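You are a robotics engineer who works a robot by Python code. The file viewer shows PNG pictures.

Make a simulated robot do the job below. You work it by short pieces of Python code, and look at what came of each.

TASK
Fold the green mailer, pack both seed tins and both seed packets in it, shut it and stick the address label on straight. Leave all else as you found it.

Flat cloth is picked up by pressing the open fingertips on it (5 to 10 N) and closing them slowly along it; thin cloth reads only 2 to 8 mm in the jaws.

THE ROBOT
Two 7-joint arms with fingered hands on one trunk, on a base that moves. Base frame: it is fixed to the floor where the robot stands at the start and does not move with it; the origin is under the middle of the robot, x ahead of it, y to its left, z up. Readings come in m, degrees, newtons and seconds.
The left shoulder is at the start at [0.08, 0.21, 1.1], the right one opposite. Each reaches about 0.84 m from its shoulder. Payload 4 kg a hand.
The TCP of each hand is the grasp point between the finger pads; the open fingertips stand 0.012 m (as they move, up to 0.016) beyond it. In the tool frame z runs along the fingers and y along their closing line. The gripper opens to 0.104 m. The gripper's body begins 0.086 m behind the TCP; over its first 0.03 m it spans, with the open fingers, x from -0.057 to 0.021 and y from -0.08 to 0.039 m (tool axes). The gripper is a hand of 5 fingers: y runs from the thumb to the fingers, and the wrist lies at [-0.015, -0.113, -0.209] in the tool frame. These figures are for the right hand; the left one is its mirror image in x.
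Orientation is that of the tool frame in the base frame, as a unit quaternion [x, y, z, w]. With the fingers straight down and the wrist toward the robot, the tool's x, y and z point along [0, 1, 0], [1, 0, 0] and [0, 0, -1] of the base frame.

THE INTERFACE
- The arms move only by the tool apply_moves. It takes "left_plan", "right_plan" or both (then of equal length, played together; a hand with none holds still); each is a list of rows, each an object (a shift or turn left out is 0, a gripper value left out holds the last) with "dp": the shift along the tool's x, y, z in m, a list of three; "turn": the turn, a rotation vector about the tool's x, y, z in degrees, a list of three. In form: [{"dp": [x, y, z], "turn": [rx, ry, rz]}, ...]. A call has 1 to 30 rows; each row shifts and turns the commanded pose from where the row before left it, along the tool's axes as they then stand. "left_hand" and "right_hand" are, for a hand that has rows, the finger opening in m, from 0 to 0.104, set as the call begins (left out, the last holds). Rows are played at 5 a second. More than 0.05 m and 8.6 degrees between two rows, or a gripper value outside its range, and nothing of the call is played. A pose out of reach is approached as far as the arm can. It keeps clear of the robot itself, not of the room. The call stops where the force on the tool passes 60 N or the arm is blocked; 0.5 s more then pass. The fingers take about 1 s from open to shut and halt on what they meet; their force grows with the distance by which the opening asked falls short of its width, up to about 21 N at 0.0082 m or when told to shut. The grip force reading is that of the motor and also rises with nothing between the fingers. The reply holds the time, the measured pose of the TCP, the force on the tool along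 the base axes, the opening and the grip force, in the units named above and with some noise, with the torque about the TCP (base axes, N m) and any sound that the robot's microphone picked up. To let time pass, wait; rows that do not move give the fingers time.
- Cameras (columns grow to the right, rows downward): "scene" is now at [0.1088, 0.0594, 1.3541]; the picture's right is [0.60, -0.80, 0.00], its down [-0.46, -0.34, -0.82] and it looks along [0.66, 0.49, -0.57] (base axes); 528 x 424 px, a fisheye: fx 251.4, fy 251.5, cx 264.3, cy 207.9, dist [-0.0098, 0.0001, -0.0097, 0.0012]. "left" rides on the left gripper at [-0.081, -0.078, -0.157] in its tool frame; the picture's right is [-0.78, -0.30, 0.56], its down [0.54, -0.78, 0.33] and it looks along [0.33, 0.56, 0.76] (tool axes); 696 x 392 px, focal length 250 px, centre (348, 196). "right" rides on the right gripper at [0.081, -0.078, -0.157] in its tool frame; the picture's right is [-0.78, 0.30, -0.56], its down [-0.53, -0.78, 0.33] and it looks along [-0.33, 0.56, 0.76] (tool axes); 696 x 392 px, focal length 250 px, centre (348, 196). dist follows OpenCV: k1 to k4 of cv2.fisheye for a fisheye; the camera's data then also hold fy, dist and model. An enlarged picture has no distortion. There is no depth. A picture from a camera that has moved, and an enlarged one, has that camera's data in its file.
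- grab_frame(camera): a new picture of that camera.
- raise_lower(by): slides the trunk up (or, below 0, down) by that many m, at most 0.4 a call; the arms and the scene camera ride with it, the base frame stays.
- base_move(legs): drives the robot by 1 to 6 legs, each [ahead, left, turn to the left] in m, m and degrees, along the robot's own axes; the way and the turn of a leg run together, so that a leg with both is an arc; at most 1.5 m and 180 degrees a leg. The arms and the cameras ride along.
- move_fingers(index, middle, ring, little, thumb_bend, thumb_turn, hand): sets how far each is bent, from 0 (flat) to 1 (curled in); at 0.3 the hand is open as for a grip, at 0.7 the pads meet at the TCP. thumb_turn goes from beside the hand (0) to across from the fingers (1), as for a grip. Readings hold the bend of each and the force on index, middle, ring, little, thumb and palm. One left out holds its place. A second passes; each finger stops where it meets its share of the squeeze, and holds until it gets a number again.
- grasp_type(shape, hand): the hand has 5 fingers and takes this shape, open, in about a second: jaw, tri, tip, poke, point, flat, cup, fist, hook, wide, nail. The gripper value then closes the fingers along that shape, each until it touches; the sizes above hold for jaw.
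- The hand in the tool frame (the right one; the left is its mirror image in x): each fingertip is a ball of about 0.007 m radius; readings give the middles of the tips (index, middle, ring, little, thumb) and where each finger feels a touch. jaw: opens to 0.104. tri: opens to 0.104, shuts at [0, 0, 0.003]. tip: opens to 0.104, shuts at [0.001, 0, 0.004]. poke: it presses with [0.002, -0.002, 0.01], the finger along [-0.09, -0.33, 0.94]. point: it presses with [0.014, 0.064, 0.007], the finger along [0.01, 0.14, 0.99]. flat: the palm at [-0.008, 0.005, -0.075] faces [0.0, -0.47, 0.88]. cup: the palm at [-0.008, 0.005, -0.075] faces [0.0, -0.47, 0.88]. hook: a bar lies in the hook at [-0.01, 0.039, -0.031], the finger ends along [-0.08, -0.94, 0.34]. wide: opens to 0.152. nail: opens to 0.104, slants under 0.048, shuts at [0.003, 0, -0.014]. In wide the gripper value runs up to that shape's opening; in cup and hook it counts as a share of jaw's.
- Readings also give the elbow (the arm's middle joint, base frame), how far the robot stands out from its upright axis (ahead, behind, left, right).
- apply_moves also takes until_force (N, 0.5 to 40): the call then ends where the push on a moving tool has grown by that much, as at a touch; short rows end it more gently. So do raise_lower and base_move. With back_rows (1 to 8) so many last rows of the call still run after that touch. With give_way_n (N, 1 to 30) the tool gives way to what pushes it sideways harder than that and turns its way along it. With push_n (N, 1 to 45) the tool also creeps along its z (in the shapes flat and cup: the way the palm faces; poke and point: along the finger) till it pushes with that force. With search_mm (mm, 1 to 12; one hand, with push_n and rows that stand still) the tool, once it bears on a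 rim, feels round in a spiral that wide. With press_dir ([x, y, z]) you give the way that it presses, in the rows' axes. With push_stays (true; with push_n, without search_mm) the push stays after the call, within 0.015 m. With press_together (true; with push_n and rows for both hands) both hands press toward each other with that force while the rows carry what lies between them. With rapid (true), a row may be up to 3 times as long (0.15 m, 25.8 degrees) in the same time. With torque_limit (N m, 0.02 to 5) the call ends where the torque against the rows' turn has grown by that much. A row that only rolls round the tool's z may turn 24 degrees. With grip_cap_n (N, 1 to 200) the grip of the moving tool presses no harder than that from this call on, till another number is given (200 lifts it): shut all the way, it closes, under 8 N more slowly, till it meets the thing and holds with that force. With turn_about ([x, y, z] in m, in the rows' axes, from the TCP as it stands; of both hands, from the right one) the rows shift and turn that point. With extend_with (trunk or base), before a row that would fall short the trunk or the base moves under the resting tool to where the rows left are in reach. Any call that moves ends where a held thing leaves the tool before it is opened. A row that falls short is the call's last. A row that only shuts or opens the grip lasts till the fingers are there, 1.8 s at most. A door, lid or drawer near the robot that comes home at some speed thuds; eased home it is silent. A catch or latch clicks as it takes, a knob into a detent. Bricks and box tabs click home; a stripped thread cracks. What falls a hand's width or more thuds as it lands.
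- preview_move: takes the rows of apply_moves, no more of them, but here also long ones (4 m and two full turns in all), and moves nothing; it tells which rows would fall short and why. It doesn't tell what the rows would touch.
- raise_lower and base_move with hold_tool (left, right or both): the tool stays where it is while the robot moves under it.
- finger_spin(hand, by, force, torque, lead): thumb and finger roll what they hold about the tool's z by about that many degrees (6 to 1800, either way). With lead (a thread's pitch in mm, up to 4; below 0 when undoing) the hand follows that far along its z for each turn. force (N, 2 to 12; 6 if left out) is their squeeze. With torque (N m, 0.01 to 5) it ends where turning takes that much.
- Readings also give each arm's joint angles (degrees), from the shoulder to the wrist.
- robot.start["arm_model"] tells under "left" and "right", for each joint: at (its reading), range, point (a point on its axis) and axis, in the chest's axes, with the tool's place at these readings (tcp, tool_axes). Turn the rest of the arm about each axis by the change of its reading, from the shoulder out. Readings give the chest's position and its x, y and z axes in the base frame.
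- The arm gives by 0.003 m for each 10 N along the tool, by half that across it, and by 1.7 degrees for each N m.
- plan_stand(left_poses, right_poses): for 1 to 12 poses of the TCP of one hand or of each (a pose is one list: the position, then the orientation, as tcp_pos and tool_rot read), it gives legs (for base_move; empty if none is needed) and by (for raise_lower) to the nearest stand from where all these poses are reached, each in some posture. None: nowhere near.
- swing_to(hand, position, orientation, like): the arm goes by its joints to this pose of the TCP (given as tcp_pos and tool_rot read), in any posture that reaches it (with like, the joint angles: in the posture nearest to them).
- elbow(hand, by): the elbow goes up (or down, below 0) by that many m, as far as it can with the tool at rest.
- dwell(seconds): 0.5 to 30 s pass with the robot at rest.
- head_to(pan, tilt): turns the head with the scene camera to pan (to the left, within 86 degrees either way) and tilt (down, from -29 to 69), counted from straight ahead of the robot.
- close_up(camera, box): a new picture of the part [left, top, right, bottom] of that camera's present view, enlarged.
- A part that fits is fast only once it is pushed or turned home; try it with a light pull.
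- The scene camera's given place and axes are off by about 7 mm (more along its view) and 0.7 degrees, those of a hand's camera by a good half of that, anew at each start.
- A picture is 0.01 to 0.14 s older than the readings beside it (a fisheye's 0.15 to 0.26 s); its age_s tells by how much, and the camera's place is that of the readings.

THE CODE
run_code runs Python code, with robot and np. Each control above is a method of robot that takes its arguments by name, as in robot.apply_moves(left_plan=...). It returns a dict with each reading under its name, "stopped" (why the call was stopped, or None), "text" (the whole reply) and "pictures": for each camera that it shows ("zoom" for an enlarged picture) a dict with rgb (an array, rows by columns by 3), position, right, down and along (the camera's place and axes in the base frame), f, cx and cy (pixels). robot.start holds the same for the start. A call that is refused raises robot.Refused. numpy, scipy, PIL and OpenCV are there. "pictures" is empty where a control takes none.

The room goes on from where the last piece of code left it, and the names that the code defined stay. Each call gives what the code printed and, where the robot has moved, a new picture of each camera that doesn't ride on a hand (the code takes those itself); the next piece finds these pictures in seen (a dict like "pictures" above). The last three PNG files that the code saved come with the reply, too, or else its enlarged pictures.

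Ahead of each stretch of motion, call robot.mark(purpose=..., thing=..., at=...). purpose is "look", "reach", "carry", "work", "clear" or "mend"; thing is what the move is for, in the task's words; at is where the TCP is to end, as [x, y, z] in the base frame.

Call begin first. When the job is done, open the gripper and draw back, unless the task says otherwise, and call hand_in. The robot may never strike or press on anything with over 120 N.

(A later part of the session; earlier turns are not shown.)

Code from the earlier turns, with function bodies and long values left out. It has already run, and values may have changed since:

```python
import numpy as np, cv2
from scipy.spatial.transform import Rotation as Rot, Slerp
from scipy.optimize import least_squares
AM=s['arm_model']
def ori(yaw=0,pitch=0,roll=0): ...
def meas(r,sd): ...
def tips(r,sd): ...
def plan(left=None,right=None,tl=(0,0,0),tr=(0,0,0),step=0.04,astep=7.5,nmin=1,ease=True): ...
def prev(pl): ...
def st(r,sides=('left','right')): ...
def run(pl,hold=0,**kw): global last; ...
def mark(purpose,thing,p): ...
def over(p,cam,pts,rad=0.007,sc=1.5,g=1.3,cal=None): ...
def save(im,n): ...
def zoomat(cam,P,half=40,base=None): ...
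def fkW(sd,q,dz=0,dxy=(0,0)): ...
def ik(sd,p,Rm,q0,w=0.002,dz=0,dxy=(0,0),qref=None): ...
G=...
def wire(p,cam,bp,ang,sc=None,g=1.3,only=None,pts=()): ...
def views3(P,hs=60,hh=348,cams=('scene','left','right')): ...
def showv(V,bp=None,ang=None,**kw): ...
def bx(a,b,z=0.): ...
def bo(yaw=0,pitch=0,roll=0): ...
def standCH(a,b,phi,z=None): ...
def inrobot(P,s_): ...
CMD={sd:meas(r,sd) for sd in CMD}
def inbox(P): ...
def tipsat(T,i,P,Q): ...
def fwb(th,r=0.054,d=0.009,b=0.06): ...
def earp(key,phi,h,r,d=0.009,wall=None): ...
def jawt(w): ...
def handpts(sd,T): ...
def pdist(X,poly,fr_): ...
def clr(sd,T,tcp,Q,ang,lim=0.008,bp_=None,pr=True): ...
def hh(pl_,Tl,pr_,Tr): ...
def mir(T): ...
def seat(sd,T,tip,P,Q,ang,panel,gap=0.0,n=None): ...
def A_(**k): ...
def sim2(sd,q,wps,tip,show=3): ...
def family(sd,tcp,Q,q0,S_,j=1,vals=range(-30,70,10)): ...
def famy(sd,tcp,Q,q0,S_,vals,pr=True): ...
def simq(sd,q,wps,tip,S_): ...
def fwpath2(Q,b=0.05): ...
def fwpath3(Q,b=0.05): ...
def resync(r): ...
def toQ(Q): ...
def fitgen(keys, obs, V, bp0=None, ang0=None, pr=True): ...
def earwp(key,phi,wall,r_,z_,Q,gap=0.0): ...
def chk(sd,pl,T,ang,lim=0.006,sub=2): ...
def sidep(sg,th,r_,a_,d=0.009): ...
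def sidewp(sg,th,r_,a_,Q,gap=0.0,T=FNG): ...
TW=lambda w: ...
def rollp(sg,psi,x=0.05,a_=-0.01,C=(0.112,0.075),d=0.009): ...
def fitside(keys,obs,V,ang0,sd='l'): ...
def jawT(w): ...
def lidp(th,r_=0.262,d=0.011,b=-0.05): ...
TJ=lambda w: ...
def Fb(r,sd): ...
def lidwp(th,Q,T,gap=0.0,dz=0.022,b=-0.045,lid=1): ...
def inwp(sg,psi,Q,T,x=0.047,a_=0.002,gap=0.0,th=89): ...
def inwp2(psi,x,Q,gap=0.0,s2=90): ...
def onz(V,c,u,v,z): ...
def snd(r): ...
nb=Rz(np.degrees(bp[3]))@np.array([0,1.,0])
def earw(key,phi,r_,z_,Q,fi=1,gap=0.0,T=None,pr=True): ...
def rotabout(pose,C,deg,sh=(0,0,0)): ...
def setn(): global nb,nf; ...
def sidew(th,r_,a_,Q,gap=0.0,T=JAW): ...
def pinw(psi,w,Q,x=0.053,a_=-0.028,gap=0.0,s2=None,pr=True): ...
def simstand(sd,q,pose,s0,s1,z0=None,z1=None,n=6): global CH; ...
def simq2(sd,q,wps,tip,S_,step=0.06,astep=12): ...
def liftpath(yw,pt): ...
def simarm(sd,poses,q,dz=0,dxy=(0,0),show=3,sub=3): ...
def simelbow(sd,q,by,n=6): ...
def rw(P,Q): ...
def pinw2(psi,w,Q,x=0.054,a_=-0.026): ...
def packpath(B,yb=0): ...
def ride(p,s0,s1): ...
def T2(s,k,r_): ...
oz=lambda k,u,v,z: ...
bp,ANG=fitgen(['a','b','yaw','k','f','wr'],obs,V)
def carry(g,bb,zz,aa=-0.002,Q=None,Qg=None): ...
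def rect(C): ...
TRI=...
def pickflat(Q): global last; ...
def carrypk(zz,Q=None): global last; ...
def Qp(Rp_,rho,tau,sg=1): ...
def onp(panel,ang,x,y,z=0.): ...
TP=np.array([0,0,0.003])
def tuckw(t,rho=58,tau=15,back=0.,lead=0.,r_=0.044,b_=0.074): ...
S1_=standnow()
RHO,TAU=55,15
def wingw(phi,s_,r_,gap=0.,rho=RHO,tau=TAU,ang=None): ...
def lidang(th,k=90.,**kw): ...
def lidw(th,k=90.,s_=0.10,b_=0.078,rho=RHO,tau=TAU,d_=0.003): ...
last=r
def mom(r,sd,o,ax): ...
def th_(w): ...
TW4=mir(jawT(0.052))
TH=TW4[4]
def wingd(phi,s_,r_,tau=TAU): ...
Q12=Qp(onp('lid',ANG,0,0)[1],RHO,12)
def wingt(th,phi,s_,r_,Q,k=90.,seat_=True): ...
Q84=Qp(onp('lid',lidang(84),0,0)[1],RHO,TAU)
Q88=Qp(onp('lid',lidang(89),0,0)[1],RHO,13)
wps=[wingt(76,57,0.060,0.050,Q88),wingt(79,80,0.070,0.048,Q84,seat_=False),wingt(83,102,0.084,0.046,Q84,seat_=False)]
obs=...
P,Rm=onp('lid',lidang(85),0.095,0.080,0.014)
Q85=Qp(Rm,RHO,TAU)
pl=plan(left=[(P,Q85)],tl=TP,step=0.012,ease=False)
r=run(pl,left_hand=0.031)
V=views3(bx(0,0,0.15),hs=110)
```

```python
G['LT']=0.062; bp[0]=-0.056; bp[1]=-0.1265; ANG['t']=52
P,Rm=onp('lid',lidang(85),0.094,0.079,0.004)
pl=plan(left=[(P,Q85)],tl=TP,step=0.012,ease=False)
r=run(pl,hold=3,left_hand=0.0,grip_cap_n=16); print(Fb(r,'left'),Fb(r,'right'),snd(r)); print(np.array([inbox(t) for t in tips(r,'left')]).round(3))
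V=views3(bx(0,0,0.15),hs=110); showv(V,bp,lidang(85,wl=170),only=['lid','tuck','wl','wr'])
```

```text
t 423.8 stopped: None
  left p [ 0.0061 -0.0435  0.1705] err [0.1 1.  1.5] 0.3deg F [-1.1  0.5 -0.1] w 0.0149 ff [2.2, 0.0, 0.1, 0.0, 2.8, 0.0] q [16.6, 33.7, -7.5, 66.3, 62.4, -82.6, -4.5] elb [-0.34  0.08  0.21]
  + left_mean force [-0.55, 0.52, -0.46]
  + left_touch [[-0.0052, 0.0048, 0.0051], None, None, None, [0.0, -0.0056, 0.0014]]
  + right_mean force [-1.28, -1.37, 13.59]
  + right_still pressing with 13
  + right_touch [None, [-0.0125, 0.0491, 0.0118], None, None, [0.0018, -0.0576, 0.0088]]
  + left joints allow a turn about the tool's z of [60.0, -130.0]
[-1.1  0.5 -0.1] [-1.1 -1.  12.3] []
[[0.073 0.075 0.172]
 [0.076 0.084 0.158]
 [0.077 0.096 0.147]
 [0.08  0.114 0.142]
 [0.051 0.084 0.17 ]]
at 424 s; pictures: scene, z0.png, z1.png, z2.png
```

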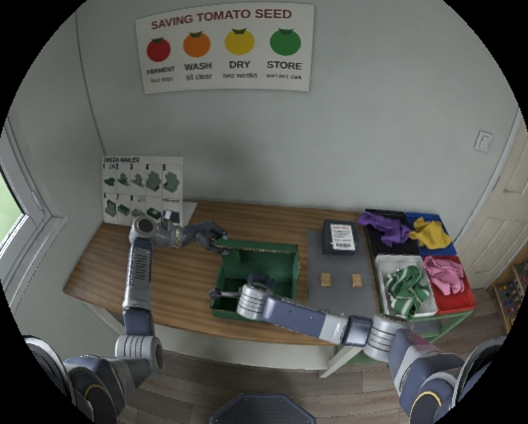

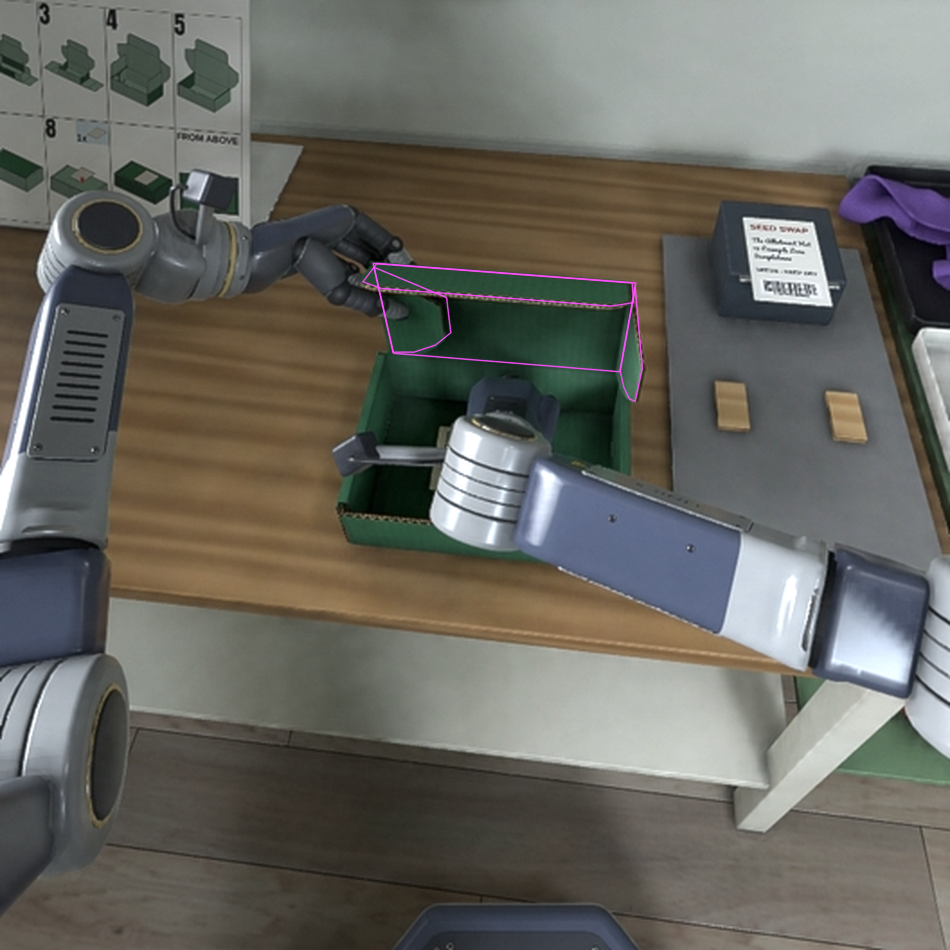

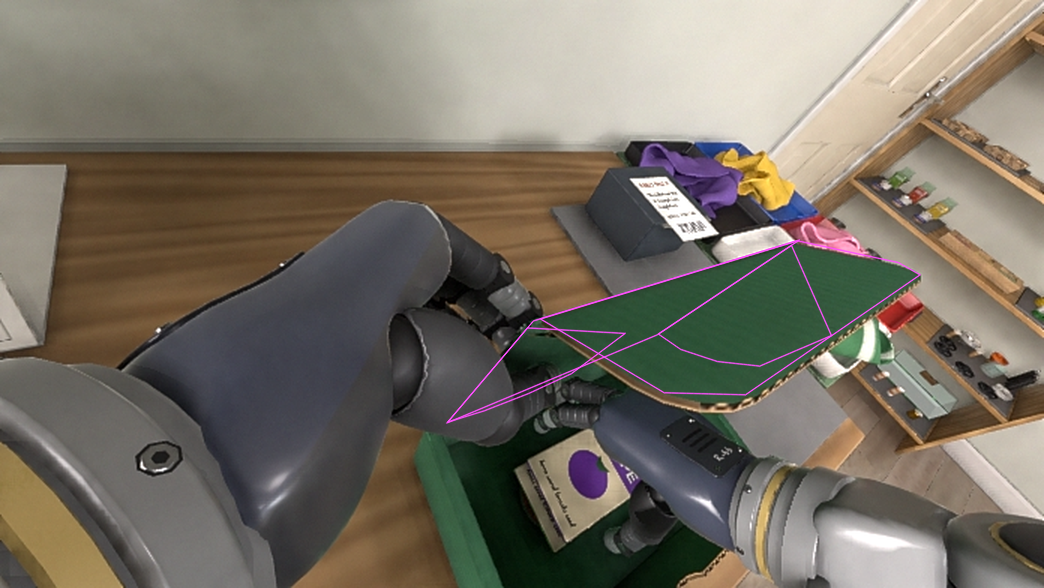

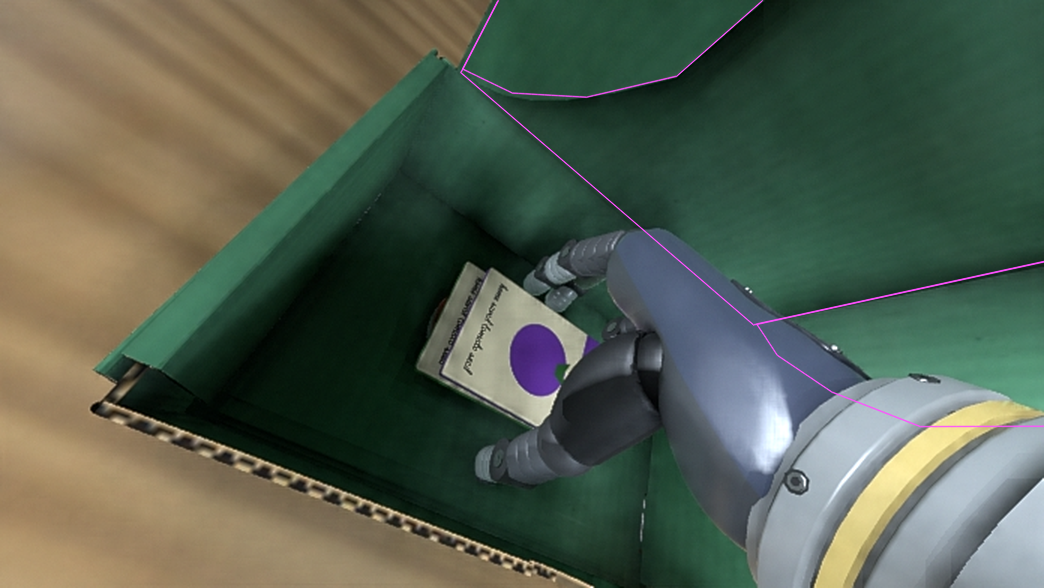

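```python
r=robot.apply_moves(left_plan=[{}],left_hand=0.0,grip_cap_n=16); last=r; st(r,['left']); print(np.array([inbox(t) for t in tips(r,'left')]).round(3)); print(r['left_grip_force'] if 'left_grip_force' in r else [k for k in r if 'grip' in k])
```

```text
t 425.1 stopped: None
  left p [ 0.0064 -0.0437  0.1702] err [0.3 0.8 1.2] 0.3deg F [-0.8  1.5  1. ] w 0.0081 ff [5.7, 2.1, 0.1, 0.1, 7.8, 0.0] q [16.5, 33.7, -7.5, 66.3, 62.3, -82.5, -4.5] elb [-0.34  0.08  0.21]
  + left_mean force [-0.3, 0.87, 1.19]
  + left_touch [[-0.0073, 0.004, 0.0044], [0.0109, 0.0039, 0.0048], None, None, [-0.0004, -0.0033, 0.0016]]
  + right_mean force [-1.63, -1.62, 14.03]
  + right_still pressing with 13
  + right_touch [None, [-0.0126, 0.0489, 0.0119], None, None, [0.0024, -0.0584, 0.0104]]
  + left joints allow a turn about the tool's z of [60.0, -130.0]
[[0.071 0.074 0.173]
 [0.073 0.084 0.159]
 [0.075 0.096 0.147]
 [0.077 0.114 0.142]
 [0.054 0.083 0.169]]
['left_gripper_force', 'right_gripper_force']
at 425 s; pictures: scene
```

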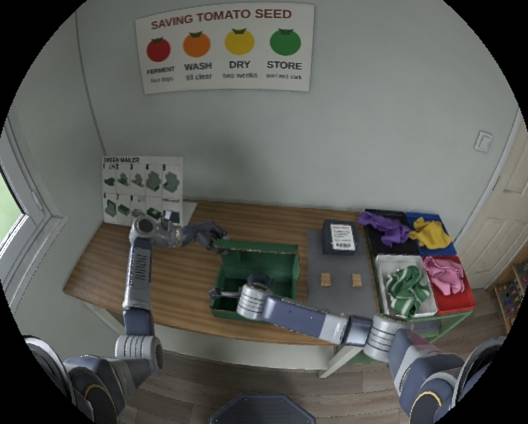

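```python
z=zoomat('scene',bx(0.03,-0.11,0.11),32); save(over(z,'scene',[],sc=1.8,g=1.4),'z0.png'); save(wire(z,'scene',bp,lidang(85,k=91,wl=172),only=['lid','wr','s2r','s3r','back']),'z1.png')
```

```text
at 425 s; pictures: z0.png, z1.png
```

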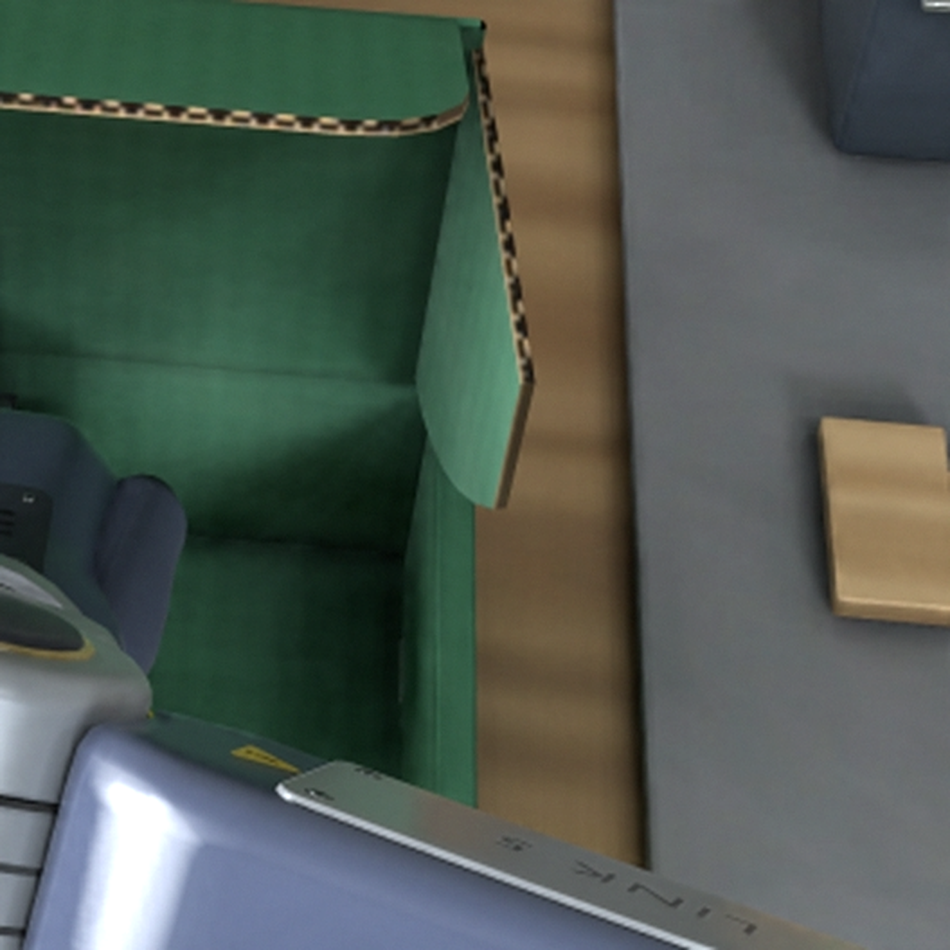

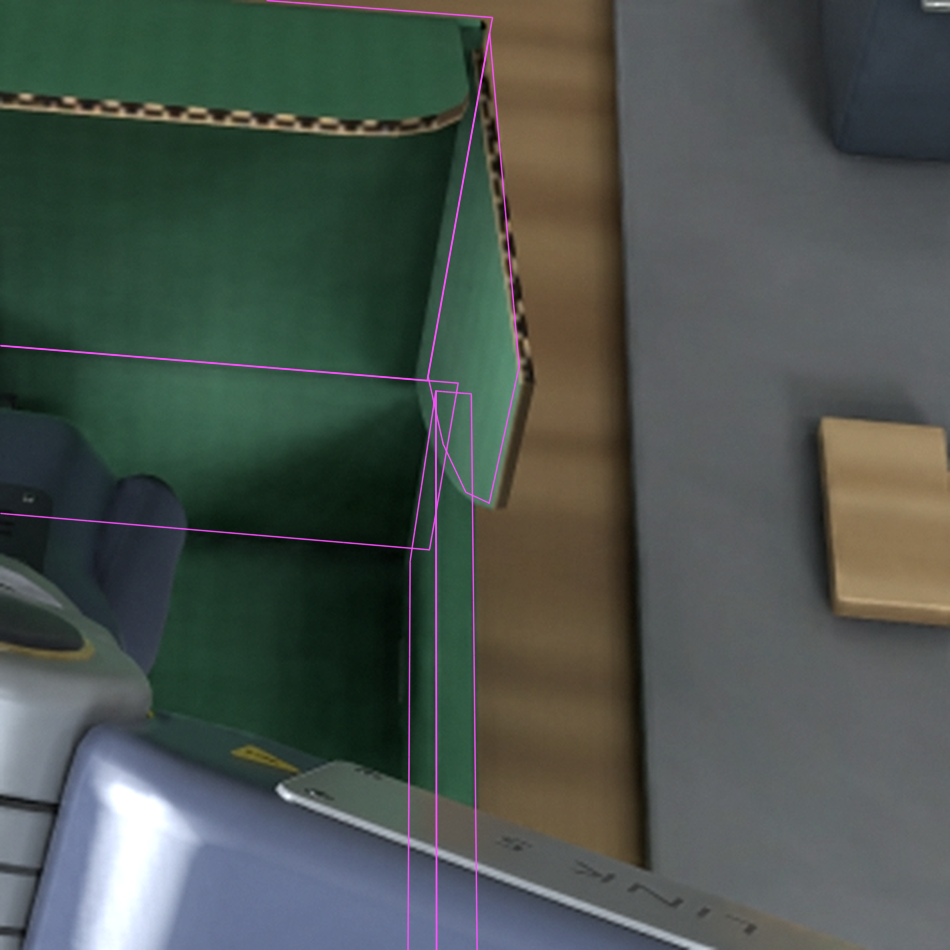

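```python
ANG.update(k=91,lid=4,wl=172,wr=80,t=52)
def TRIw(w):
    T=TRI.copy(); T[:2,1]=0.007+w/2; T[4,1]=-0.007-w/2; return T
TC=TRIw(0.004); TI=TC[0]
def la(th,**kw): return lidang(th,91.,**kw)
HG=onp('lid',la(85),0,0)[0]
L85=CMD['left']
def Lth(th,comp=0.):
    Rr=Rot.from_rotvec(-nb*np.radians(85-th)).as_matrix(); s_=onp('lid',la(th),0,0)[1][:,0]
    return (HG+Rr@(L85[0]-HG)-comp*s_,Rr@L85[1])
o,Rm=onp('lid',la(30),0,0); print((Lth(30)[0]-o)@Rm,(L85[0]-HG)@onp('lid',la(85),0,0)[1])
def rwing(th,phi,Q,s_=0.098,r_=0.04,gap=0.):
    a=la(th,wr=phi); P=onp('wr',a,s_,-r_,-0.009)[0]; return seat('right',TC,TI,P,Q,a,'wr',gap),Q
def rtuck(th,t,Q,r_=0.04,b_=0.062,gap=0.):
    a=la(th,t=t); P=onp('tuck',a,r_,b_,-0.009)[0]; return seat('right',TC,TI,P,Q,a,'tuck',gap),Q
qR=np.array(last['right_joint angles'])
for yw,pt in ((30,35),(45,35),(20,40),(40,25)):
    Qw=bo(yw,pt); print(yw,pt)
    wps=[(bx(0.0,0.008,0.06),bo(0,3)),(bx(-0.025,-0.02,0.115),bo(yw/3,pt/2)),(bx(-0.025,-0.125,0.13),Qw),rwing(78,80,Qw,gap=0.008)]
    q,s_=simq('right',qR,wps,TI,S1_); print(' ',s_)
    for th,ph in ((72,97),(60,97),(50,95)):
        P,Q=rwing(th,ph,Qw); q,s_=simq('right',q,[(P,Q)],TI,S1_); print(' ',th,inbox(P).round(3),s_,clr('right',TC,P-Q@TI,Q,la(th,wr=ph),0.012))
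    Qt=bo(35,45)
    q,s_=simq('right',q,[(bx(-0.09,-0.13,0.15),Qt),(bx(-0.125,-0.03,0.16),Qt),rtuck(28,52,Qt,gap=0.005)],TI,S1_); print(' ',s_)
for t in (52,78,103):
    P,Q=rtuck(28,t,Qt); q,s_=simq('right',q,[(P,Q)],TI,S1_); print(' ',t,inbox(P).round(3),s_,clr('right',TC,P-Q@TI,Q,la(28,t=t),0.02),hh(Lth(28),mir(jawT(0.004)),(P-Q@TI,Q),TC))
```

```text
[0.09556282 0.08137372 0.0019621 ] [0.09556282 0.08137372 0.0019621 ]
30 35
  ey0.26 err0.000 q4min78 marg13 q[  69.   63. -125.  111.  -36.  -30.   96.]
  72 [ 0.004 -0.11   0.155] ey0.46 err0.000 q4min111 marg20 q[  67.   60. -127.  111.  -37.  -34.   95.] {'tuck': ('i1', 8), 'wr': ('i7', 0)}
  60 [-0.011 -0.11   0.139] ey0.46 err0.000 q4min111 marg16 q[  71.   57. -131.  111.  -42.  -34.   96.] {'tuck': ('i1', 7), 'wr': ('i6', 0)}
  50 [-0.021 -0.112  0.123] ey0.46 err0.000 q4min110 marg13 q[  74.   54. -134.  110.  -48.  -33.   98.] {'lid': ('i2', 9), 'tuck': ('i2', 7), 'wr': ('i6', 0)}
  ey0.28 err0.061 q4min102 marg2 q[ 105.   11. -145.  102.  162.   13. -153.]
45 35
  ey0.26 err0.000 q4min79 marg19 q[  73.   63. -118.  103.  -29.   -3.   85.]
  72 [ 0.004 -0.11   0.155] ey0.47 err0.000 q4min105 marg27 q[  72.   60. -120.  105.  -30.   -7.   83.] {'tuck': ('i1', 12), 'wr': ('i7', 0)}
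  60 [-0.011 -0.11   0.139] ey0.46 err0.000 q4min105 marg24 q[  77.   56. -123.  105.  -33.   -5.   81.] {'tuck': ('i2', 9), 'wr': ('i7', 0)}
  50 [-0.021 -0.112  0.123] ey0.46 err0.000 q4min104 marg22 q[  80.   53. -125.  104.  -36.   -3.   79.] {'lid': ('i2', 10), 'tuck': ('i2', 9), 'wr': ('i7', 0)}
  ey0.28 err0.053 q4min104 marg2 q[ 105.   12. -145.  104.   -9.  -16.   18.]
20 40
  ey0.26 err0.000 q4min78 marg6 q[  63.   62. -131.  111.  -45.  -51.  107.]
  72 [ 0.004 -0.11   0.155] ey0.45 err0.000 q4min111 marg15 q[  61.   58. -132.  111.  -46.  -55.  105.] {'tuck': ('i1', 9), 'wr': ('i7', 0)}
  60 [-0.011 -0.11   0.139] ey0.45 err0.000 q4min110 marg10 q[  62.   56. -137.  110.  -51.  -57.  107.] {'tuck': ('i1', 6), 'wr': ('i7', 0)}
  50 [-0.021 -0.112  0.123] ey0.44 err0.000 q4min108 marg7 q[  63.   54. -140.  108.  -54.  -57.  110.] {'tuck': ('i2', 7), 'wr': ('i7', 0)}
  ey0.28 err0.065 q4min104 marg2 q[ 105.   12. -145.  104.   -9.  -16.   18.]
40 25
  ey0.26 err0.000 q4min79 marg23 q[  65.   72. -118.  108.    5.  -18.   65.]
  72 [ 0.004 -0.112  0.155] ey0.47 err0.000 q4min110 marg29 q[  64.   68. -118.  110.    2.  -22.   64.] {'tuck': ('i1', 4), 'wr': ('i4', 0)}
  60 [-0.011 -0.113  0.138] ey0.47 err0.000 q4min110 marg26 q[  68.   64. -121.  110.   -2.  -22.   63.] {'lid': ('i2', 9), 'tuck': ('i2', 4), 'wr': ('i4', 0)}
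  50 [-0.021 -0.114  0.123] ey0.47 err0.000 q4min110 marg23 q[  71.   61. -124.  110.   -5.  -21.   62.] {'lid': ('i2', 3), 'tuck': ('i2', 5), 'wr': ('i4', 0)}
  ey0.28 err0.053 q4min104 marg2 q[ 105.   12. -145.  104.   -9.  -16.   18.]
  52 [-0.097  0.062  0.141] ey0.28 err0.051 q4min103 marg2 q[ 105.   11. -145.  103.  -11.  -15.   19.] {'tuck': ('t8', 0)} ('l7', 'm7', 36)
  78 [-0.092  0.062  0.121] ey0.28 err0.050 q4min98 marg2 q[ 105.   11. -145.   98.  -17.  -10.   25.] {'tuck': ('m7', 0)} ('l7', 'm6', 36)
  103 [-0.082  0.062  0.108] ey0.27 err0.044 q4min94 marg2 q[ 105.   10. -145.   94.  -31.   -7.   39.] {'front': ('t8', 15), 'lid': ('m4', 17), 'tuck': ('m7', 0)} ('l7', 'm5', 31)
at 425 s; pictures: none, as the robot has not moved
```

```python
Qt=bo(30,45)
P,Q=rtuck(28,90,Qt); print(P)
for q3 in (-100,-80,-60,-40,-20,0):
    def res(x):
        q=np.insert(x,2,q3); Pp,T,_=fkW('right',q); return np.r_[(Pp-(P-Q@TI))*100,Rot.from_matrix(T.T@Q).as_rotvec()*20]
    so=least_squares(res,[20,20,100,0,-20,30]); q=np.insert(so.x,2,q3); pts=fkW('right',q)[2]
    print(q.round(0),round(so.cost,3),pts[3].round(2),inrobot(pts[3],S1_).round(2),pts[5].round(2))
P,Q=rwing(60,97,bo(40,35))
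for q3 in (-120,-100,-80,-60,-40,-20,0):
    def res(x):
        q=np.insert(x,2,q3); Pp,T,_=fkW('right',q); return np.r_[(Pp-(P-Q@TI))*100,Rot.from_matrix(T.T@Q).as_rotvec()*20]
    so=least_squares(res,[20,20,100,0,-20,30]); q=np.insert(so.x,2,q3); pts=fkW('right',q)[2]
    print(q.round(0),round(so.cost,3),pts[3].round(2),inrobot(pts[3],S1_).round(2),pts[5].round(2))
print(fkW('right',qR)[2].round(2))
```

```text
[-0.14363452 -0.06547354  0.11385706]
[  29.   10. -100.   91.  -66.  -54.   79.] 9.435 [-0.4  -0.44  0.18] [ 0.12 -0.26  0.18] [-0.33 -0.15  0.2 ]
[ 29. -10. -80.  91. -80. -34.  71.] 9.434 [-0.5  -0.4   0.18] [ 0.02 -0.2   0.18] [-0.33 -0.15  0.2 ]
[  33.  -29.  -60.   95. -111.   -5.   86.] 1.167 [-0.59 -0.35  0.22] [-0.06 -0.14  0.22] [-0.33 -0.19  0.19]
[ -2. -16. -40.  96. -94. -17.  86.] 0.0 [-0.54 -0.43  0.19] [-0.02 -0.23  0.19] [-0.34 -0.21  0.18]
[-30. -12. -20.  96. -87. -25.  86.] 0.0 [-0.51 -0.45  0.19] [ 0.01 -0.26  0.19] [-0.34 -0.21  0.18]
[-55. -11.   0.  96. -83. -30.  87.] 0.0 [-0.48 -0.47  0.19] [ 0.03 -0.28  0.19] [-0.34 -0.21  0.18]
[  95.   34. -120.  107.   49.  -18.  -21.] 0.01 [-0.46 -0.58  0.23] [ 0.04 -0.39  0.23] [-0.22 -0.4   0.24]
[  97.   12. -100.  104.   58.  -48.  -46.] 4.161 [-0.46 -0.47  0.18] [ 0.05 -0.28  0.18] [-0.18 -0.41  0.26]
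[ 97. -13. -80. 104.  48. -68. -64.] 4.153 [-0.46 -0.33  0.18] [ 0.07 -0.14  0.18] [-0.18 -0.41  0.26]
[ 95. -34. -60. 107.  42. -75. -86.] 0.009 [-0.46 -0.22  0.23] [ 0.08 -0.03  0.23] [-0.22 -0.4   0.24]
[ 54. -14. -40. 107.  54. -56. -68.] 0.0 [-0.51 -0.35  0.19] [ 0.02 -0.15  0.19] [-0.22 -0.4   0.24]
[ 29. -11. -20. 107.  56. -51. -64.] 0.0 [-0.51 -0.38  0.18] [ 0.01 -0.18  0.18] [-0.22 -0.4   0.24]
[  5. -10.   0. 107.  57. -47. -61.] 0.0 [-0.51 -0.4   0.18] [ 0.01 -0.21  0.18] [-0.22 -0.4   0.24]
[[-0.44 -0.4   0.55]
 [-0.44 -0.4   0.48]
 [-0.39 -0.4   0.41]
 [-0.26 -0.43  0.24]
 [-0.24 -0.34  0.24]
 [-0.17 -0.14  0.22]
 [-0.13 -0.14  0.17]]
at 425 s; pictures: none, as the robot has not moved
```

```python
def simR(q,S_,Qw,Qt,eb=0):
    wps=[(bx(0.0,0.008,0.06),bo(0,3)),(bx(-0.025,-0.02,0.115),bo(10,15))]
    q,s_=simq('right',q,wps,TI,S_); print('  out',s_)
    if eb: q=simelbow('right',q,eb); print('  elb',q.round(0))
    q,s_=simq('right',q,[(bx(-0.025,-0.125,0.13),Qw),rwing(78,80,Qw,gap=0.008),rwing(72,97,Qw),rwing(50,95,Qw)],TI,S_); print('  wing',s_)
    q,s_=simq('right',q,[(bx(-0.09,-0.13,0.15),Qt),(bx(-0.125,-0.03,0.16),Qt),rtuck(28,52,Qt),rtuck(28,103,Qt)],TI,S_); print('  tuck',s_)
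    q,s_=simq('right',q,[(bx(-0.03,0,0.15),bo(20,30)),(bx(-0.04,0,0.08),bo(20,30))],TI,S_); print('  lid',s_)
    q,s_=simq('right',q,[(np.array([0.0,-0.33,0.14]),ori(0,50)),(np.array([0.125,-0.404,0.083]),ori(0,57))],TP,S_); print('  label',s_)
    q,s_=simq('right',q,[(np.array([0.05,-0.38,0.13]),ori(0,57)),(bx(-0.05,-0.02,0.10),ori(0,57))],TP,S_); print('  place',s_)
    return q
qL=np.array(last['left_joint angles'])
for da,eb in ((0,-0.05),(-0.07,0),(-0.07,-0.04),(-0.1,0)):
    CH=None; S2=(S1_[0]+da,S1_[1],S1_[2]); print(da,eb)
    ql=simstand('left',qL,meas(last,'left'),S1_,S2); q=simstand('right',qR,meas(last,'right'),S1_,S2)
    print('  L',ql.round(0),simq('left',ql,[Lth(60),Lth(40),Lth(19)],(0,0,0),S2)[1])
    simR(q,S2,bo(35,35),bo(30,40),eb)
CH=None
```

```text
0 -0.05
  L [ 16.  34.  -7.  65.  63. -82.  -5.] ey0.21 err0.000 q4min62 marg34 q[ 19.   7.   1.  62. 105. -81. -97.]
  out ey0.26 err0.000 q4min77 marg34 q[ 30.  38. -99. 104. -11. -79.  73.]
  elb [ 32.  20. -86. 104. -21. -73.  55.]
  wing ey0.29 err0.000 q4min107 marg17 q[  88.   44. -129.  108.  -26.  -14.   63.]
  tuck ey0.26 err0.059 q4min97 marg2 q[ 105.    7. -145.   97.  -23.  -20.   31.]
  lid ey0.26 err0.000 q4min99 marg2 q[  96.   11. -145.   99.  -47.  -41.   61.]
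  label ey0.30 err0.000 q4min61 marg2 q[  59.   30.  -90.   61. -108.  -36.  145.]
  place ey0.25 err0.000 q4min67 marg2 q[  78.    4. -144.   79.  -96.  -72.  107.]
-0.07 0
  L [ 12.  49.  -7.  41.  65. -76. -12.] ey0.22 err0.000 q4min46 marg37 q[  12.   21.    7.   46.  104.  -78. -101.]
  out ey0.25 err0.000 q4min64 marg43 q[ 26.  43. -89.  94.  -4. -70.  69.]
  wing ey0.34 err0.000 q4min96 marg31 q[  71.   47. -114.   97.  -17.  -12.   63.]
  tuck ey0.23 err0.000 q4min90 marg2 q[  96.    2. -138.   90.  -52.  -21.   55.]
  lid ey0.19 err0.000 q4min90 marg4 q[  99.   -2. -130.   90.  -33.  -29.   34.]
  label ey0.17 err0.121 q4min78 marg2 q[ 105.   -3.  -99.   78. -162.  -14.  159.]
  place ey0.09 err0.041 q4min73 marg2 q[  65.  -28.  -77.   73. -159.  -37.  134.]
-0.07 -0.04
  L [ 12.  49.  -7.  41.  65. -76. -12.] ey0.22 err0.000 q4min46 marg37 q[  12.   21.    7.   46.  104.  -78. -101.]
  out ey0.25 err0.000 q4min64 marg43 q[ 26.  43. -89.  94.  -4. -70.  69.]
  elb [ 23.  31. -76.  94. -11. -68.  56.]
  wing ey0.30 err0.000 q4min96 marg30 q[  74.   41. -111.   97.    6.  -12.   34.]
  tuck ey0.23 err0.000 q4min90 marg2 q[  96.    2. -138.   90.  -52.  -21.   55.]
  lid ey0.19 err0.000 q4min90 marg4 q[  99.   -2. -130.   90.  -33.  -29.   34.]
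  label ey0.17 err0.208 q4min77 marg2 q[ 105.   -3.  -99.   78. -162.  -14.  159.]
  place ey0.09 err0.041 q4min73 marg2 q[  65.  -28.  -77.   73. -160.  -37.  134.]
-0.1 0
  L [ 10.  57.  -6.  27.  66. -73. -17.] ey0.22 err0.000 q4min33 marg37 q[   9.   28.   10.   37.  103.  -78. -103.]
  out ey0.24 err0.000 q4min56 marg47 q[ 24.  46. -86.  88.  -1. -66.  67.]
  wing ey0.34 err0.000 q4min90 marg37 q[  65.   47. -108.   91.   -8.  -10.   56.]
  tuck ey0.20 err0.000 q4min86 marg8 q[  96.   -4. -129.   86.  -36.  -15.   34.]
  lid ey0.14 err0.000 q4min85 marg2 q[  98.  -11. -118.   85.  -21.  -24.   12.]
  label ey0.10 err0.199 q4min31 marg2 q[ 28.  43. -72.  31.  71.  38. -18.]
  place ey0.12 err0.000 q4min41 marg31 q[ 76. -20. -96.  69.  39.  39. -56.]
at 425 s; pictures: none, as the robot has not moved
```

```python
CH=None
def swivel(sd,q,d1,n=8):
    q=np.array(q,float); P0,T0,pts=fkW(sd,q); q30=q[2]
    for f_ in np.linspace(0,1,n+1)[1:]:
        def res(x):
            P,T,_=fkW(sd,x); return np.r_[(P-P0)*100,Rot.from_matrix(T.T@T0).as_rotvec()*20,(x[2]-(q30+(d1-q30)*f_))*0.1]
        q=least_squares(res,q,max_nfev=40).x; e=fkW(sd,q)[2][3]; print('   ',q.round(0),e.round(3),inrobot(e,S1_).round(2))
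    return q
for Qo,Po in ((bo(10,15),bx(-0.025,-0.02,0.115)),(bo(0,3),bx(0,0.008,0.06)),(bo(5,25),bx(-0.01,-0.04,0.12))):
    q,s_=simq('right',qR,[(bx(0.0,0.008,0.055),bo(0,2)),(Po,Qo)],TI,S1_); print(s_,fkW('right',q)[2][[3,5]].round(3))
    swivel('right',q,-10)
```

```text
ey0.26 err0.000 q4min78 marg34 q[ 30.  38. -99. 104. -11. -79.  73.] [[-0.279 -0.497  0.242]
 [-0.247 -0.202  0.289]]
    [ 32.  22. -88. 104. -20. -74.  57.] [-0.351 -0.469  0.197] [ 0.16 -0.29  0.2 ]
    [ 28.  13. -77. 104. -25. -71.  48.] [-0.392 -0.443  0.182] [ 0.13 -0.26  0.18]
    [ 20.   9. -66. 104. -27. -69.  44.] [-0.411 -0.428  0.178] [ 0.11 -0.24  0.18]
    [ 11.   7. -54. 104. -28. -68.  41.] [-0.421 -0.419  0.176] [ 0.1  -0.23  0.18]
    [  1.   5. -43. 104. -28. -67.  40.] [-0.428 -0.413  0.175] [ 0.09 -0.23  0.18]
    [ -9.   5. -32. 104. -29. -66.  39.] [-0.433 -0.409  0.175] [ 0.09 -0.22  0.18]
    [-20.   4. -21. 104. -29. -66.  38.] [-0.436 -0.406  0.175] [ 0.08 -0.22  0.17]
    [-30.   4. -10. 104. -29. -66.  37.] [-0.439 -0.403  0.175] [ 0.08 -0.21  0.17]
ey0.27 err0.000 q4min80 marg34 q[ 11.  41. -82.  84.   1. -81.  78.] [[-0.253 -0.437  0.246]
 [-0.189 -0.144  0.266]]
    [  8.  34. -73.  84.  -5. -81.  71.] [-0.28  -0.427  0.224] [ 0.24 -0.25  0.22]
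    [  5.  29. -64.  84. -10. -80.  66.] [-0.304 -0.416  0.21 ] [ 0.22 -0.24  0.21]
    [ -0.  26. -55.  84. -14. -79.  61.] [-0.323 -0.405  0.2  ] [ 0.2  -0.23  0.2 ]
    [ -6.  23. -46.  84. -17. -78.  58.] [-0.339 -0.394  0.194] [ 0.18 -0.22  0.19]
    [-12.  21. -37.  84. -20. -77.  55.] [-0.352 -0.385  0.189] [ 0.17 -0.21  0.19]
    [-18.  19. -28.  84. -22. -76.  52.] [-0.363 -0.376  0.187] [ 0.16 -0.2   0.19]
    [-25.  18. -19.  84. -24. -75.  50.] [-0.374 -0.367  0.185] [ 0.15 -0.19  0.18]
    [-32.  18. -10.  84. -26. -74.  48.] [-0.383 -0.359  0.184] [ 0.14 -0.18  0.18]
ey0.26 err0.000 q4min78 marg33 q[  35.   38. -108.  104.  -26.  -79.   84.] [[-0.287 -0.509  0.242]
 [-0.263 -0.21   0.261]]
    [ 49.   8. -96. 103. -41. -63.  56.] [-0.424 -0.446  0.179] [ 0.09 -0.26  0.18]
    [ 49. -10. -82. 103. -46. -51.  41.] [-0.495 -0.379  0.18 ] [ 0.03 -0.19  0.18]
    [ 33.  -4. -71. 104. -45. -54.  47.] [-0.475 -0.406  0.176] [ 0.05 -0.21  0.18]
    [ 19.  -2. -59. 104. -45. -56.  48.] [-0.469 -0.412  0.176] [ 0.05 -0.22  0.18]
    [  7.  -2. -47. 104. -44. -56.  49.] [-0.466 -0.415  0.176] [ 0.05 -0.22  0.18]
    [ -6.  -1. -34. 104. -44. -56.  49.] [-0.464 -0.417  0.176] [ 0.06 -0.23  0.18]
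    [-18.  -1. -22. 104. -44. -57.  50.] [-0.463 -0.418  0.176] [ 0.06 -0.23  0.18]
    [-31.  -1. -10. 104. -44. -57.  50.] [-0.462 -0.419  0.176] [ 0.06 -0.23  0.18]
at 425 s; pictures: none, as the robot has not moved
```

```python
def simR2(q,S_,Qw,Qt):
    wps=[(bx(0.0,0.008,0.06),bo(0,3)),(bx(-0.025,-0.02,0.115),bo(10,15))]
    q,s_=simq('right',q,wps,TI,S_); print('  out',s_)
    q,s_=simq('right',q,[(bx(-0.025,-0.125,0.13),Qw),rwing(78,80,Qw,gap=0.008),rwing(72,97,Qw),rwing(50,95,Qw)],TI,S_); print('  wing',s_)
    q,s_=simq('right',q,[(bx(-0.09,-0.13,0.15),Qt),(bx(-0.125,-0.03,0.16),Qt),rtuck(28,52,Qt),rtuck(28,103,Qt)],TI,S_); print('  tuck',s_)
    q,s_=simq('right',q,[(bx(-0.03,0,0.15),bo(20,30)),(bx(-0.04,0,0.08),bo(20,30))],TI,S_); print('  lid',s_)
    q,s_=simq('right',q,[(np.array([0.0,-0.33,0.14]),ori(0,50)),(np.array([0.125,-0.404,0.083]),ori(0,57))],TP,S_); print('  label',s_)
    q,s_=simq('right',q,[(np.array([0.05,-0.38,0.13]),ori(0,57)),(bx(-0.05,-0.02,0.10),ori(0,57))],TP,S_); print('  place',s_)
    return q
for q3 in (-50,-30,-10):
    q=swivel('right',qR,q3,3); simR2(q,S1_,bo(35,35),bo(30,40))
```

```text
[  7.  32. -71.  75.  -5. -72.  72.] [-0.288 -0.422  0.219] [ 0.23 -0.25  0.22]
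    [  2.  27. -61.  75. -11. -71.  67.] [-0.312 -0.41   0.205] [ 0.21 -0.24  0.2 ]
    [ -3.  24. -50.  75. -15. -70.  62.] [-0.332 -0.399  0.196] [ 0.19 -0.22  0.2 ]
  out ey0.22 err0.000 q4min78 marg36 q[ 11.   7. -55. 104. -28. -68.  42.]
  wing ey0.19 err0.000 q4min107 marg34 q[  8. -15.  -5. 108.  55. -39. -61.]
  tuck ey0.09 err0.000 q4min97 marg22 q[ 39. -34. -57.  97.  43.  -6. -73.]
  lid ey0.01 err0.000 q4min99 marg11 q[ 62. -46. -56.  99.  28. -18. -72.]
  label ey0.03 err0.000 q4min61 marg21 q[ -4.  11.  16.  61. -18.  23.  14.]
  place ey0.20 err0.000 q4min67 marg45 q[ 22. -13. -67.  79.  62.  57. -68.]
    [  4.  29. -65.  75.  -9. -72.  69.] [-0.304 -0.415  0.209] [ 0.22 -0.24  0.21]
    [ -5.  23. -47.  75. -16. -70.  61.] [-0.336 -0.396  0.195] [ 0.19 -0.22  0.19]
    [-16.  20. -30.  75. -21. -68.  56.] [-0.359 -0.378  0.188] [ 0.16 -0.2   0.19]
  out ey0.20 err0.000 q4min78 marg38 q[-10.   5. -32. 104. -29. -66.  39.]
  wing ey0.22 err0.000 q4min107 marg34 q[-12. -15.  11. 108.  54. -35. -55.]
  tuck ey0.11 err0.000 q4min97 marg25 q[ 38. -32. -57.  97.  32.  -5. -60.]
  lid ey0.00 err0.000 q4min99 marg16 q[ 59. -42. -58.  99.  20. -17. -60.]
  label ey0.05 err0.000 q4min61 marg25 q[  3.  11.   8.  61. -13.  22.  11.]
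  place ey0.16 err0.000 q4min67 marg42 q[ 35. -23. -67.  79.  43.  49. -60.]
    [  1.  27. -58.  75. -12. -71.  66.] [-0.317 -0.408  0.202] [ 0.2  -0.23  0.2 ]
    [-13.  21. -34.  75. -20. -69.  57.] [-0.355 -0.382  0.189] [ 0.17 -0.2   0.19]
    [-30.  18. -10.  75. -25. -66.  51.] [-0.38  -0.359  0.184] [ 0.14 -0.18  0.18]
  out ey0.18 err0.000 q4min78 marg41 q[-29.   4. -12. 104. -29. -66.  37.]
  wing ey0.23 err0.000 q4min107 marg34 q[-37. -18.  29. 108.  53. -29. -47.]
  tuck ey0.12 err0.000 q4min97 marg25 q[ 36. -31. -57.  97.  19.  -5. -46.]
  lid ey0.03 err0.000 q4min99 marg21 q[ 56. -39. -59.  99.  10. -16. -46.]
  label ey0.06 err0.000 q4min61 marg28 q[11. 11. -2. 61. -7. 22.  7.]
  place ey0.11 err0.000 q4min67 marg34 q[ 44. -32. -63.  79.  24.  43. -49.]
at 425 s; pictures: none, as the robot has not moved
```

```python
import itertools,time
def seqR(q,S_,Qw,Qt,pr=False):
    out=[]
    segs_=[[(bx(0.0,0.008,0.06),bo(0,3)),(bx(-0.025,-0.02,0.115),bo(5,12)),(bx(-0.025,-0.125,0.13),Qw),(bx(0.004,-0.112,0.155),Qw),(bx(-0.021,-0.113,0.123),Qw)],
      [(bx(-0.09,-0.13,0.15),Qt),(bx(-0.125,-0.03,0.16),Qt),(bx(-0.097,0.062,0.141),Qt),(bx(-0.082,0.062,0.108),Qt)],
      [(bx(-0.03,0,0.15),bo(15,20)),(bx(-0.04,0,0.08),bo(15,20))],
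      [(np.array([0.0,-0.33,0.14]),ori(10,45)),(np.array([0.125,-0.404,0.083]),ori(10,57))],
      [(np.array([0.05,-0.38,0.13]),ori(10,50)),(bx(-0.05,-0.02,0.10),ori(10,43))]]
    for w in segs_:
        q,m=simq2('right',q,w,TI,S_); out.append(m)
        if pr: print('   ',np.round(m,2),q.round(0))
    o=np.array(out); return o
t0=time.time()
for da,db,dp in ((-0.08,0.0,0),(-0.08,0.08,0),(-0.1,0.08,-8),(-0.12,0.05,-5)):
    S2=(S1_[0]+da,S1_[1]+db,S1_[2]+dp); CH=None
    ql=simstand('left',qL,meas(last,'left'),S1_,S2,n=3); q=simstand('right',qR,meas(last,'right'),S1_,S2,n=3)
    print(da,db,dp,'L',ql.round(0),np.round(simq2('left',ql,[Lth(60),Lth(40),Lth(19)],(0,0,0),S2)[1],2),q.round(0))
    seqR(q,S2,bo(15,20,30),bo(15,27),True)
CH=None; print(time.time()-t0)
```

```text
-0.08 0.0 0 L [ 12.  51.  -7.  37.  65. -75. -14.] [ 0.22  0.   43.32 36.68 21.83] [  2.  47. -76.  57.  10. -62.  73.]
    [ 0.26  0.   69.15 38.48 39.89] [  68.   45. -105.   96.   23.  -24.   58.]
    [  0.14   0.    89.62  18.61 -15.34] [  84.  -15. -120.   90.  -49.  -42.   40.]
    [  0.11   0.    88.81   4.46 -21.81] [  98.  -16. -119.   89.  -28.  -41.   16.]
    [ 0.16  0.19 56.77  2.   -9.99] [  41.   15.  -42.   57.  150.  -17. -137.]
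    [ 0.24  0.   66.16  7.27  3.44] [  93.    3. -135.   88.  103.   37.  -95.]
-0.08 0.08 0 L [  4.  48.  -9.  44.  64. -68.  -6.] [ 0.21  0.   49.24 48.12 17.63] [ 21.  43. -82.  69.   8. -60.  66.]
    [ 0.32  0.   80.29 28.44 40.8 ] [  77.   58. -113.   95.   44.  -12.   46.]
    [  0.24   0.   100.93   2.     3.19] [  99.    3. -138.  101.  -36.  -45.   43.]
    [  0.16   0.    97.06   2.   -11.74] [  98.   -2. -116.   97.  -12.  -42.   12.]
    [ 0.25  0.   23.73  6.65  6.67] [ 41.  45. -73.  24.  29.  42.  21.]
    [ 0.31  0.   54.29  2.   17.  ] [ 102.   17. -140.   95.  -73.  -33.   89.]
-0.1 0.08 -8 L [ 12.  46.  -6.  47.  62. -71.  -6.] [ 0.22  0.   51.25 46.5  16.08] [  4.  49. -77.  55.  15. -54.  64.]
    [ 0.27  0.   67.56 42.06 44.74] [  58.   57. -105.   85.   56.  -13.   35.]
    [  0.15   0.    92.51  22.22 -13.36] [  83.  -13. -113.   93.  -30.  -35.   19.]
    [ 8.000e-02  0.000e+00  8.731e+01  2.000e+00 -2.828e+01] [ 100.  -22. -109.   87.   -8.  -39.  -16.]
    [  0.     0.26  54.68   2.   -42.8 ] [  42.   18.  -50.   55.  136.  -19. -114.]
    [ 0.25  0.   56.16 26.67  5.53] [  80.    6. -116.   88.  110.   23. -101.]
-0.12 0.05 -5 L [ 11.  55.  -6.  31.  65. -70. -13.] [ 0.22  0.   40.87 42.23 23.59] [ -0.  51. -75.  48.  16. -53.  65.]
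    [ 0.25  0.   61.76 47.25 44.6 ] [  57.   52. -100.   84.   49.  -17.   39.]
    [  0.09   0.    87.75  22.31 -25.33] [  85.  -25. -104.   88.  -32.  -30.    8.]
    [ 3.000e-02  0.000e+00  8.319e+01  2.000e+00 -3.772e+01] [ 102.  -32. -101.   83.  -12.  -36.  -23.]
    [ 2.000e-02  1.000e-01  2.000e+00  2.000e+00 -3.905e+01] [ 15.  52. -67.   2.  34.  45.  24.]
    [ 0.22  0.   45.05 50.38 -0.1 ] [ 15.   2. -46.  84. -73. -23.  77.]
8.157705068588257
at 425 s; pictures: none, as the robot has not moved
```

```python
def circle(sd,tcp,Q,q0,S_,n=40,stepd=9,every=3):
    q,e=ik(sd,tcp,Q,q0,w=0.0002); rg=np.array(AM[sd]['range']); out=[]
    def J_(q):
        P,T,_=fkW(sd,q); J=np.zeros((6,7))
        for i in range(7):
            q2=q.copy();q2[i]+=0.01;P2,T2,_=fkW(sd,q2);J[:,i]=np.r_[P2-P,Rot.from_matrix(T2@T.T).as_rotvec()*0.3]/0.01
        return J,np.r_[tcp-P,Rot.from_matrix(Q@T.T).as_rotvec()*0.3]
    for sg in (1,-1):
        x=q.copy(); d0=None; part=[]
        for it in range(n):
            J,e=J_(x); d=np.linalg.svd(J)[2][-1]
            if d0 is None: d*=sg*np.sign(d[2] if abs(d[2])>1e-3 else 1)
            elif d@d0<0: d=-d
            d0=d; x=x+d*stepd
            for k in range(2):
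                J,e=J_(x); x=x+np.linalg.pinv(J)@e
            if (x<rg[:,0]).any() or (x>rg[:,1]).any(): break
            part.append(x.copy())
        out=part[::-1]+[q] if sg==1 else out+part
    for x in out[::every]: print('    ',x.round(0),inrobot(fkW(sd,x)[2][3],S_).round(2))
for da,db in ((0,0),(-0.08,0.0)):
    S2=(S1_[0]+da,S1_[1]+db,S1_[2]); CH=standCH(*S2)
    for nm,(P,Q) in (('tuck',rtuck(28,90,bo(15,27))),('wing',rwing(60,97,bo(35,35)))):
        print(da,db,nm,inrobot(P-Q@TI+Q@np.array([-0.015,-0.113,-0.209]),S2).round(2)); circle('right',P-Q@TI,Q,[20,20,-60,95,0,-40,40] if nm=='tuck' else [65,55,-115,100,-20,-20,80],S2,n=24)
CH=None
```

```text
0 0 tuck [0.22 0.03 0.25]
     [-104.    2.   45.   98.  -54.  -60.   60.] [ 0.07 -0.22  0.18]
     [-86.   2.  25.  98. -53. -61.  60.] [ 0.07 -0.22  0.18]
     [-67.   1.   6.  98. -53. -61.  61.] [ 0.07 -0.22  0.17]
     [-48.   1. -13.  98. -53. -61.  61.] [ 0.07 -0.22  0.18]
     [-29.   2. -33.  98. -52. -62.  62.] [ 0.08 -0.22  0.18]
     [-10.   2. -52.  98. -52. -63.  62.] [ 0.08 -0.23  0.18]
     [  8.   4. -72.  98. -51. -64.  64.] [ 0.09 -0.23  0.18]
     [ 18.  13. -90.  98. -45. -71.  70.] [ 0.14 -0.25  0.18]
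     [  14.   29. -100.   98.  -35.  -81.   82.] [ 0.22 -0.27  0.21]
     [   8.   44. -108.   98.  -23.  -88.   96.] [ 0.29 -0.26  0.26]
     [   0.   58. -117.   98.   -9.  -93.  111.] [ 0.34 -0.23  0.32]
     [  -8.   70. -126.   98.    4.  -93.  125.] [ 0.36 -0.19  0.39]
     [ -18.   82. -136.   98.   18.  -90.  140.] [ 0.37 -0.13  0.45]
0 0 wing [ 0.29 -0.22  0.24]
     [ 104.   29. -126.  109.   32.  -19.   -9.] [ 0.03 -0.36  0.22]
     [  96.   35. -125.  109.   17.  -16.   11.] [ 0.04 -0.39  0.24]
     [  91.   39. -125.  109.    1.  -15.   32.] [ 0.06 -0.41  0.25]
     [  86.   44. -125.  109.  -15.  -16.   53.] [ 0.08 -0.43  0.27]
     [  81.   49. -126.  109.  -30.  -19.   73.] [ 0.1  -0.45  0.29]
     [  74.   57. -129.  109.  -43.  -24.   94.] [ 0.14 -0.46  0.32]
     [  64.   67. -133.  109.  -50.  -34.  113.] [ 0.19 -0.47  0.37]
     [  52.   78. -141.  109.  -51.  -46.  129.] [ 0.25 -0.45  0.43]
-0.08 0.0 tuck [0.29 0.02 0.25]
     [-106.   24.   78.   90.  -51.  -36.   31.] [ 0.03 -0.11  0.2 ]
     [-96.  15.  58.  90. -49. -43.  40.] [ 0.05 -0.15  0.18]
     [-80.  11.  38.  90. -47. -47.  45.] [ 0.07 -0.17  0.18]
     [-63.   9.  18.  90. -46. -49.  49.] [ 0.09 -0.18  0.18]
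     [-45.   9.  -3.  90. -45. -51.  51.] [ 0.1  -0.19  0.18]
     [-28.  10. -23.  90. -43. -53.  54.] [ 0.11 -0.2   0.18]
     [-11.  12. -43.  90. -42. -56.  57.] [ 0.13 -0.22  0.18]
     [  4.  17. -64.  90. -39. -60.  63.] [ 0.15 -0.24  0.19]
     [ 12.  27. -82.  90. -32. -66.  73.] [ 0.21 -0.26  0.21]
     [ 13.  41. -97.  90. -23. -73.  86.] [ 0.27 -0.28  0.25]
     [   8.   56. -109.   90.  -12.  -77.  101.] [ 0.32 -0.27  0.31]
     [   1.   69. -120.   90.   -0.  -79.  116.] [ 0.36 -0.24  0.38]
     [  -7.   81. -133.   90.   11.  -77.  130.] [ 0.38 -0.19  0.44]
     [ -18.   90. -146.   90.   22.  -73.  145.] [ 0.37 -0.13  0.49]
-0.08 0.0 wing [ 0.37 -0.23  0.24]
     [ 39.   4. -38.  96.  50. -40. -50.] [ 0.08 -0.23  0.18]
     [ 57.   6. -58.  96.  51. -39. -48.] [ 0.08 -0.24  0.18]
     [ 71.  12. -78.  96.  51. -34. -41.] [ 0.08 -0.27  0.18]
     [ 75.  23. -92.  96.  48. -25. -26.] [ 0.09 -0.33  0.2 ]
     [ 73.  33. -99.  96.  38. -18.  -6.] [ 0.11 -0.38  0.23]
     [  70.   40. -104.   96.   24.  -14.   16.] [ 0.13 -0.4   0.25]
     [  68.   45. -107.   96.    8.  -13.   37.] [ 0.14 -0.42  0.27]
     [  66.   49. -110.   96.   -8.  -13.   57.] [ 0.15 -0.43  0.28]
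     [  64.   54. -113.   96.  -24.  -14.   78.] [ 0.17 -0.44  0.31]
     [  61.   60. -117.   96.  -38.  -18.   99.] [ 0.19 -0.45  0.33]
     [  55.   69. -124.   96.  -48.  -25.  120.] [ 0.23 -0.45  0.38]
     [  46.   80. -134.   96.  -51.  -35.  138.] [ 0.27 -0.44  0.43]
     [  35.   89. -146.   96.  -48.  -47.  152.] [ 0.32 -0.39  0.49]
at 425 s; pictures: none, as the robot has not moved
```

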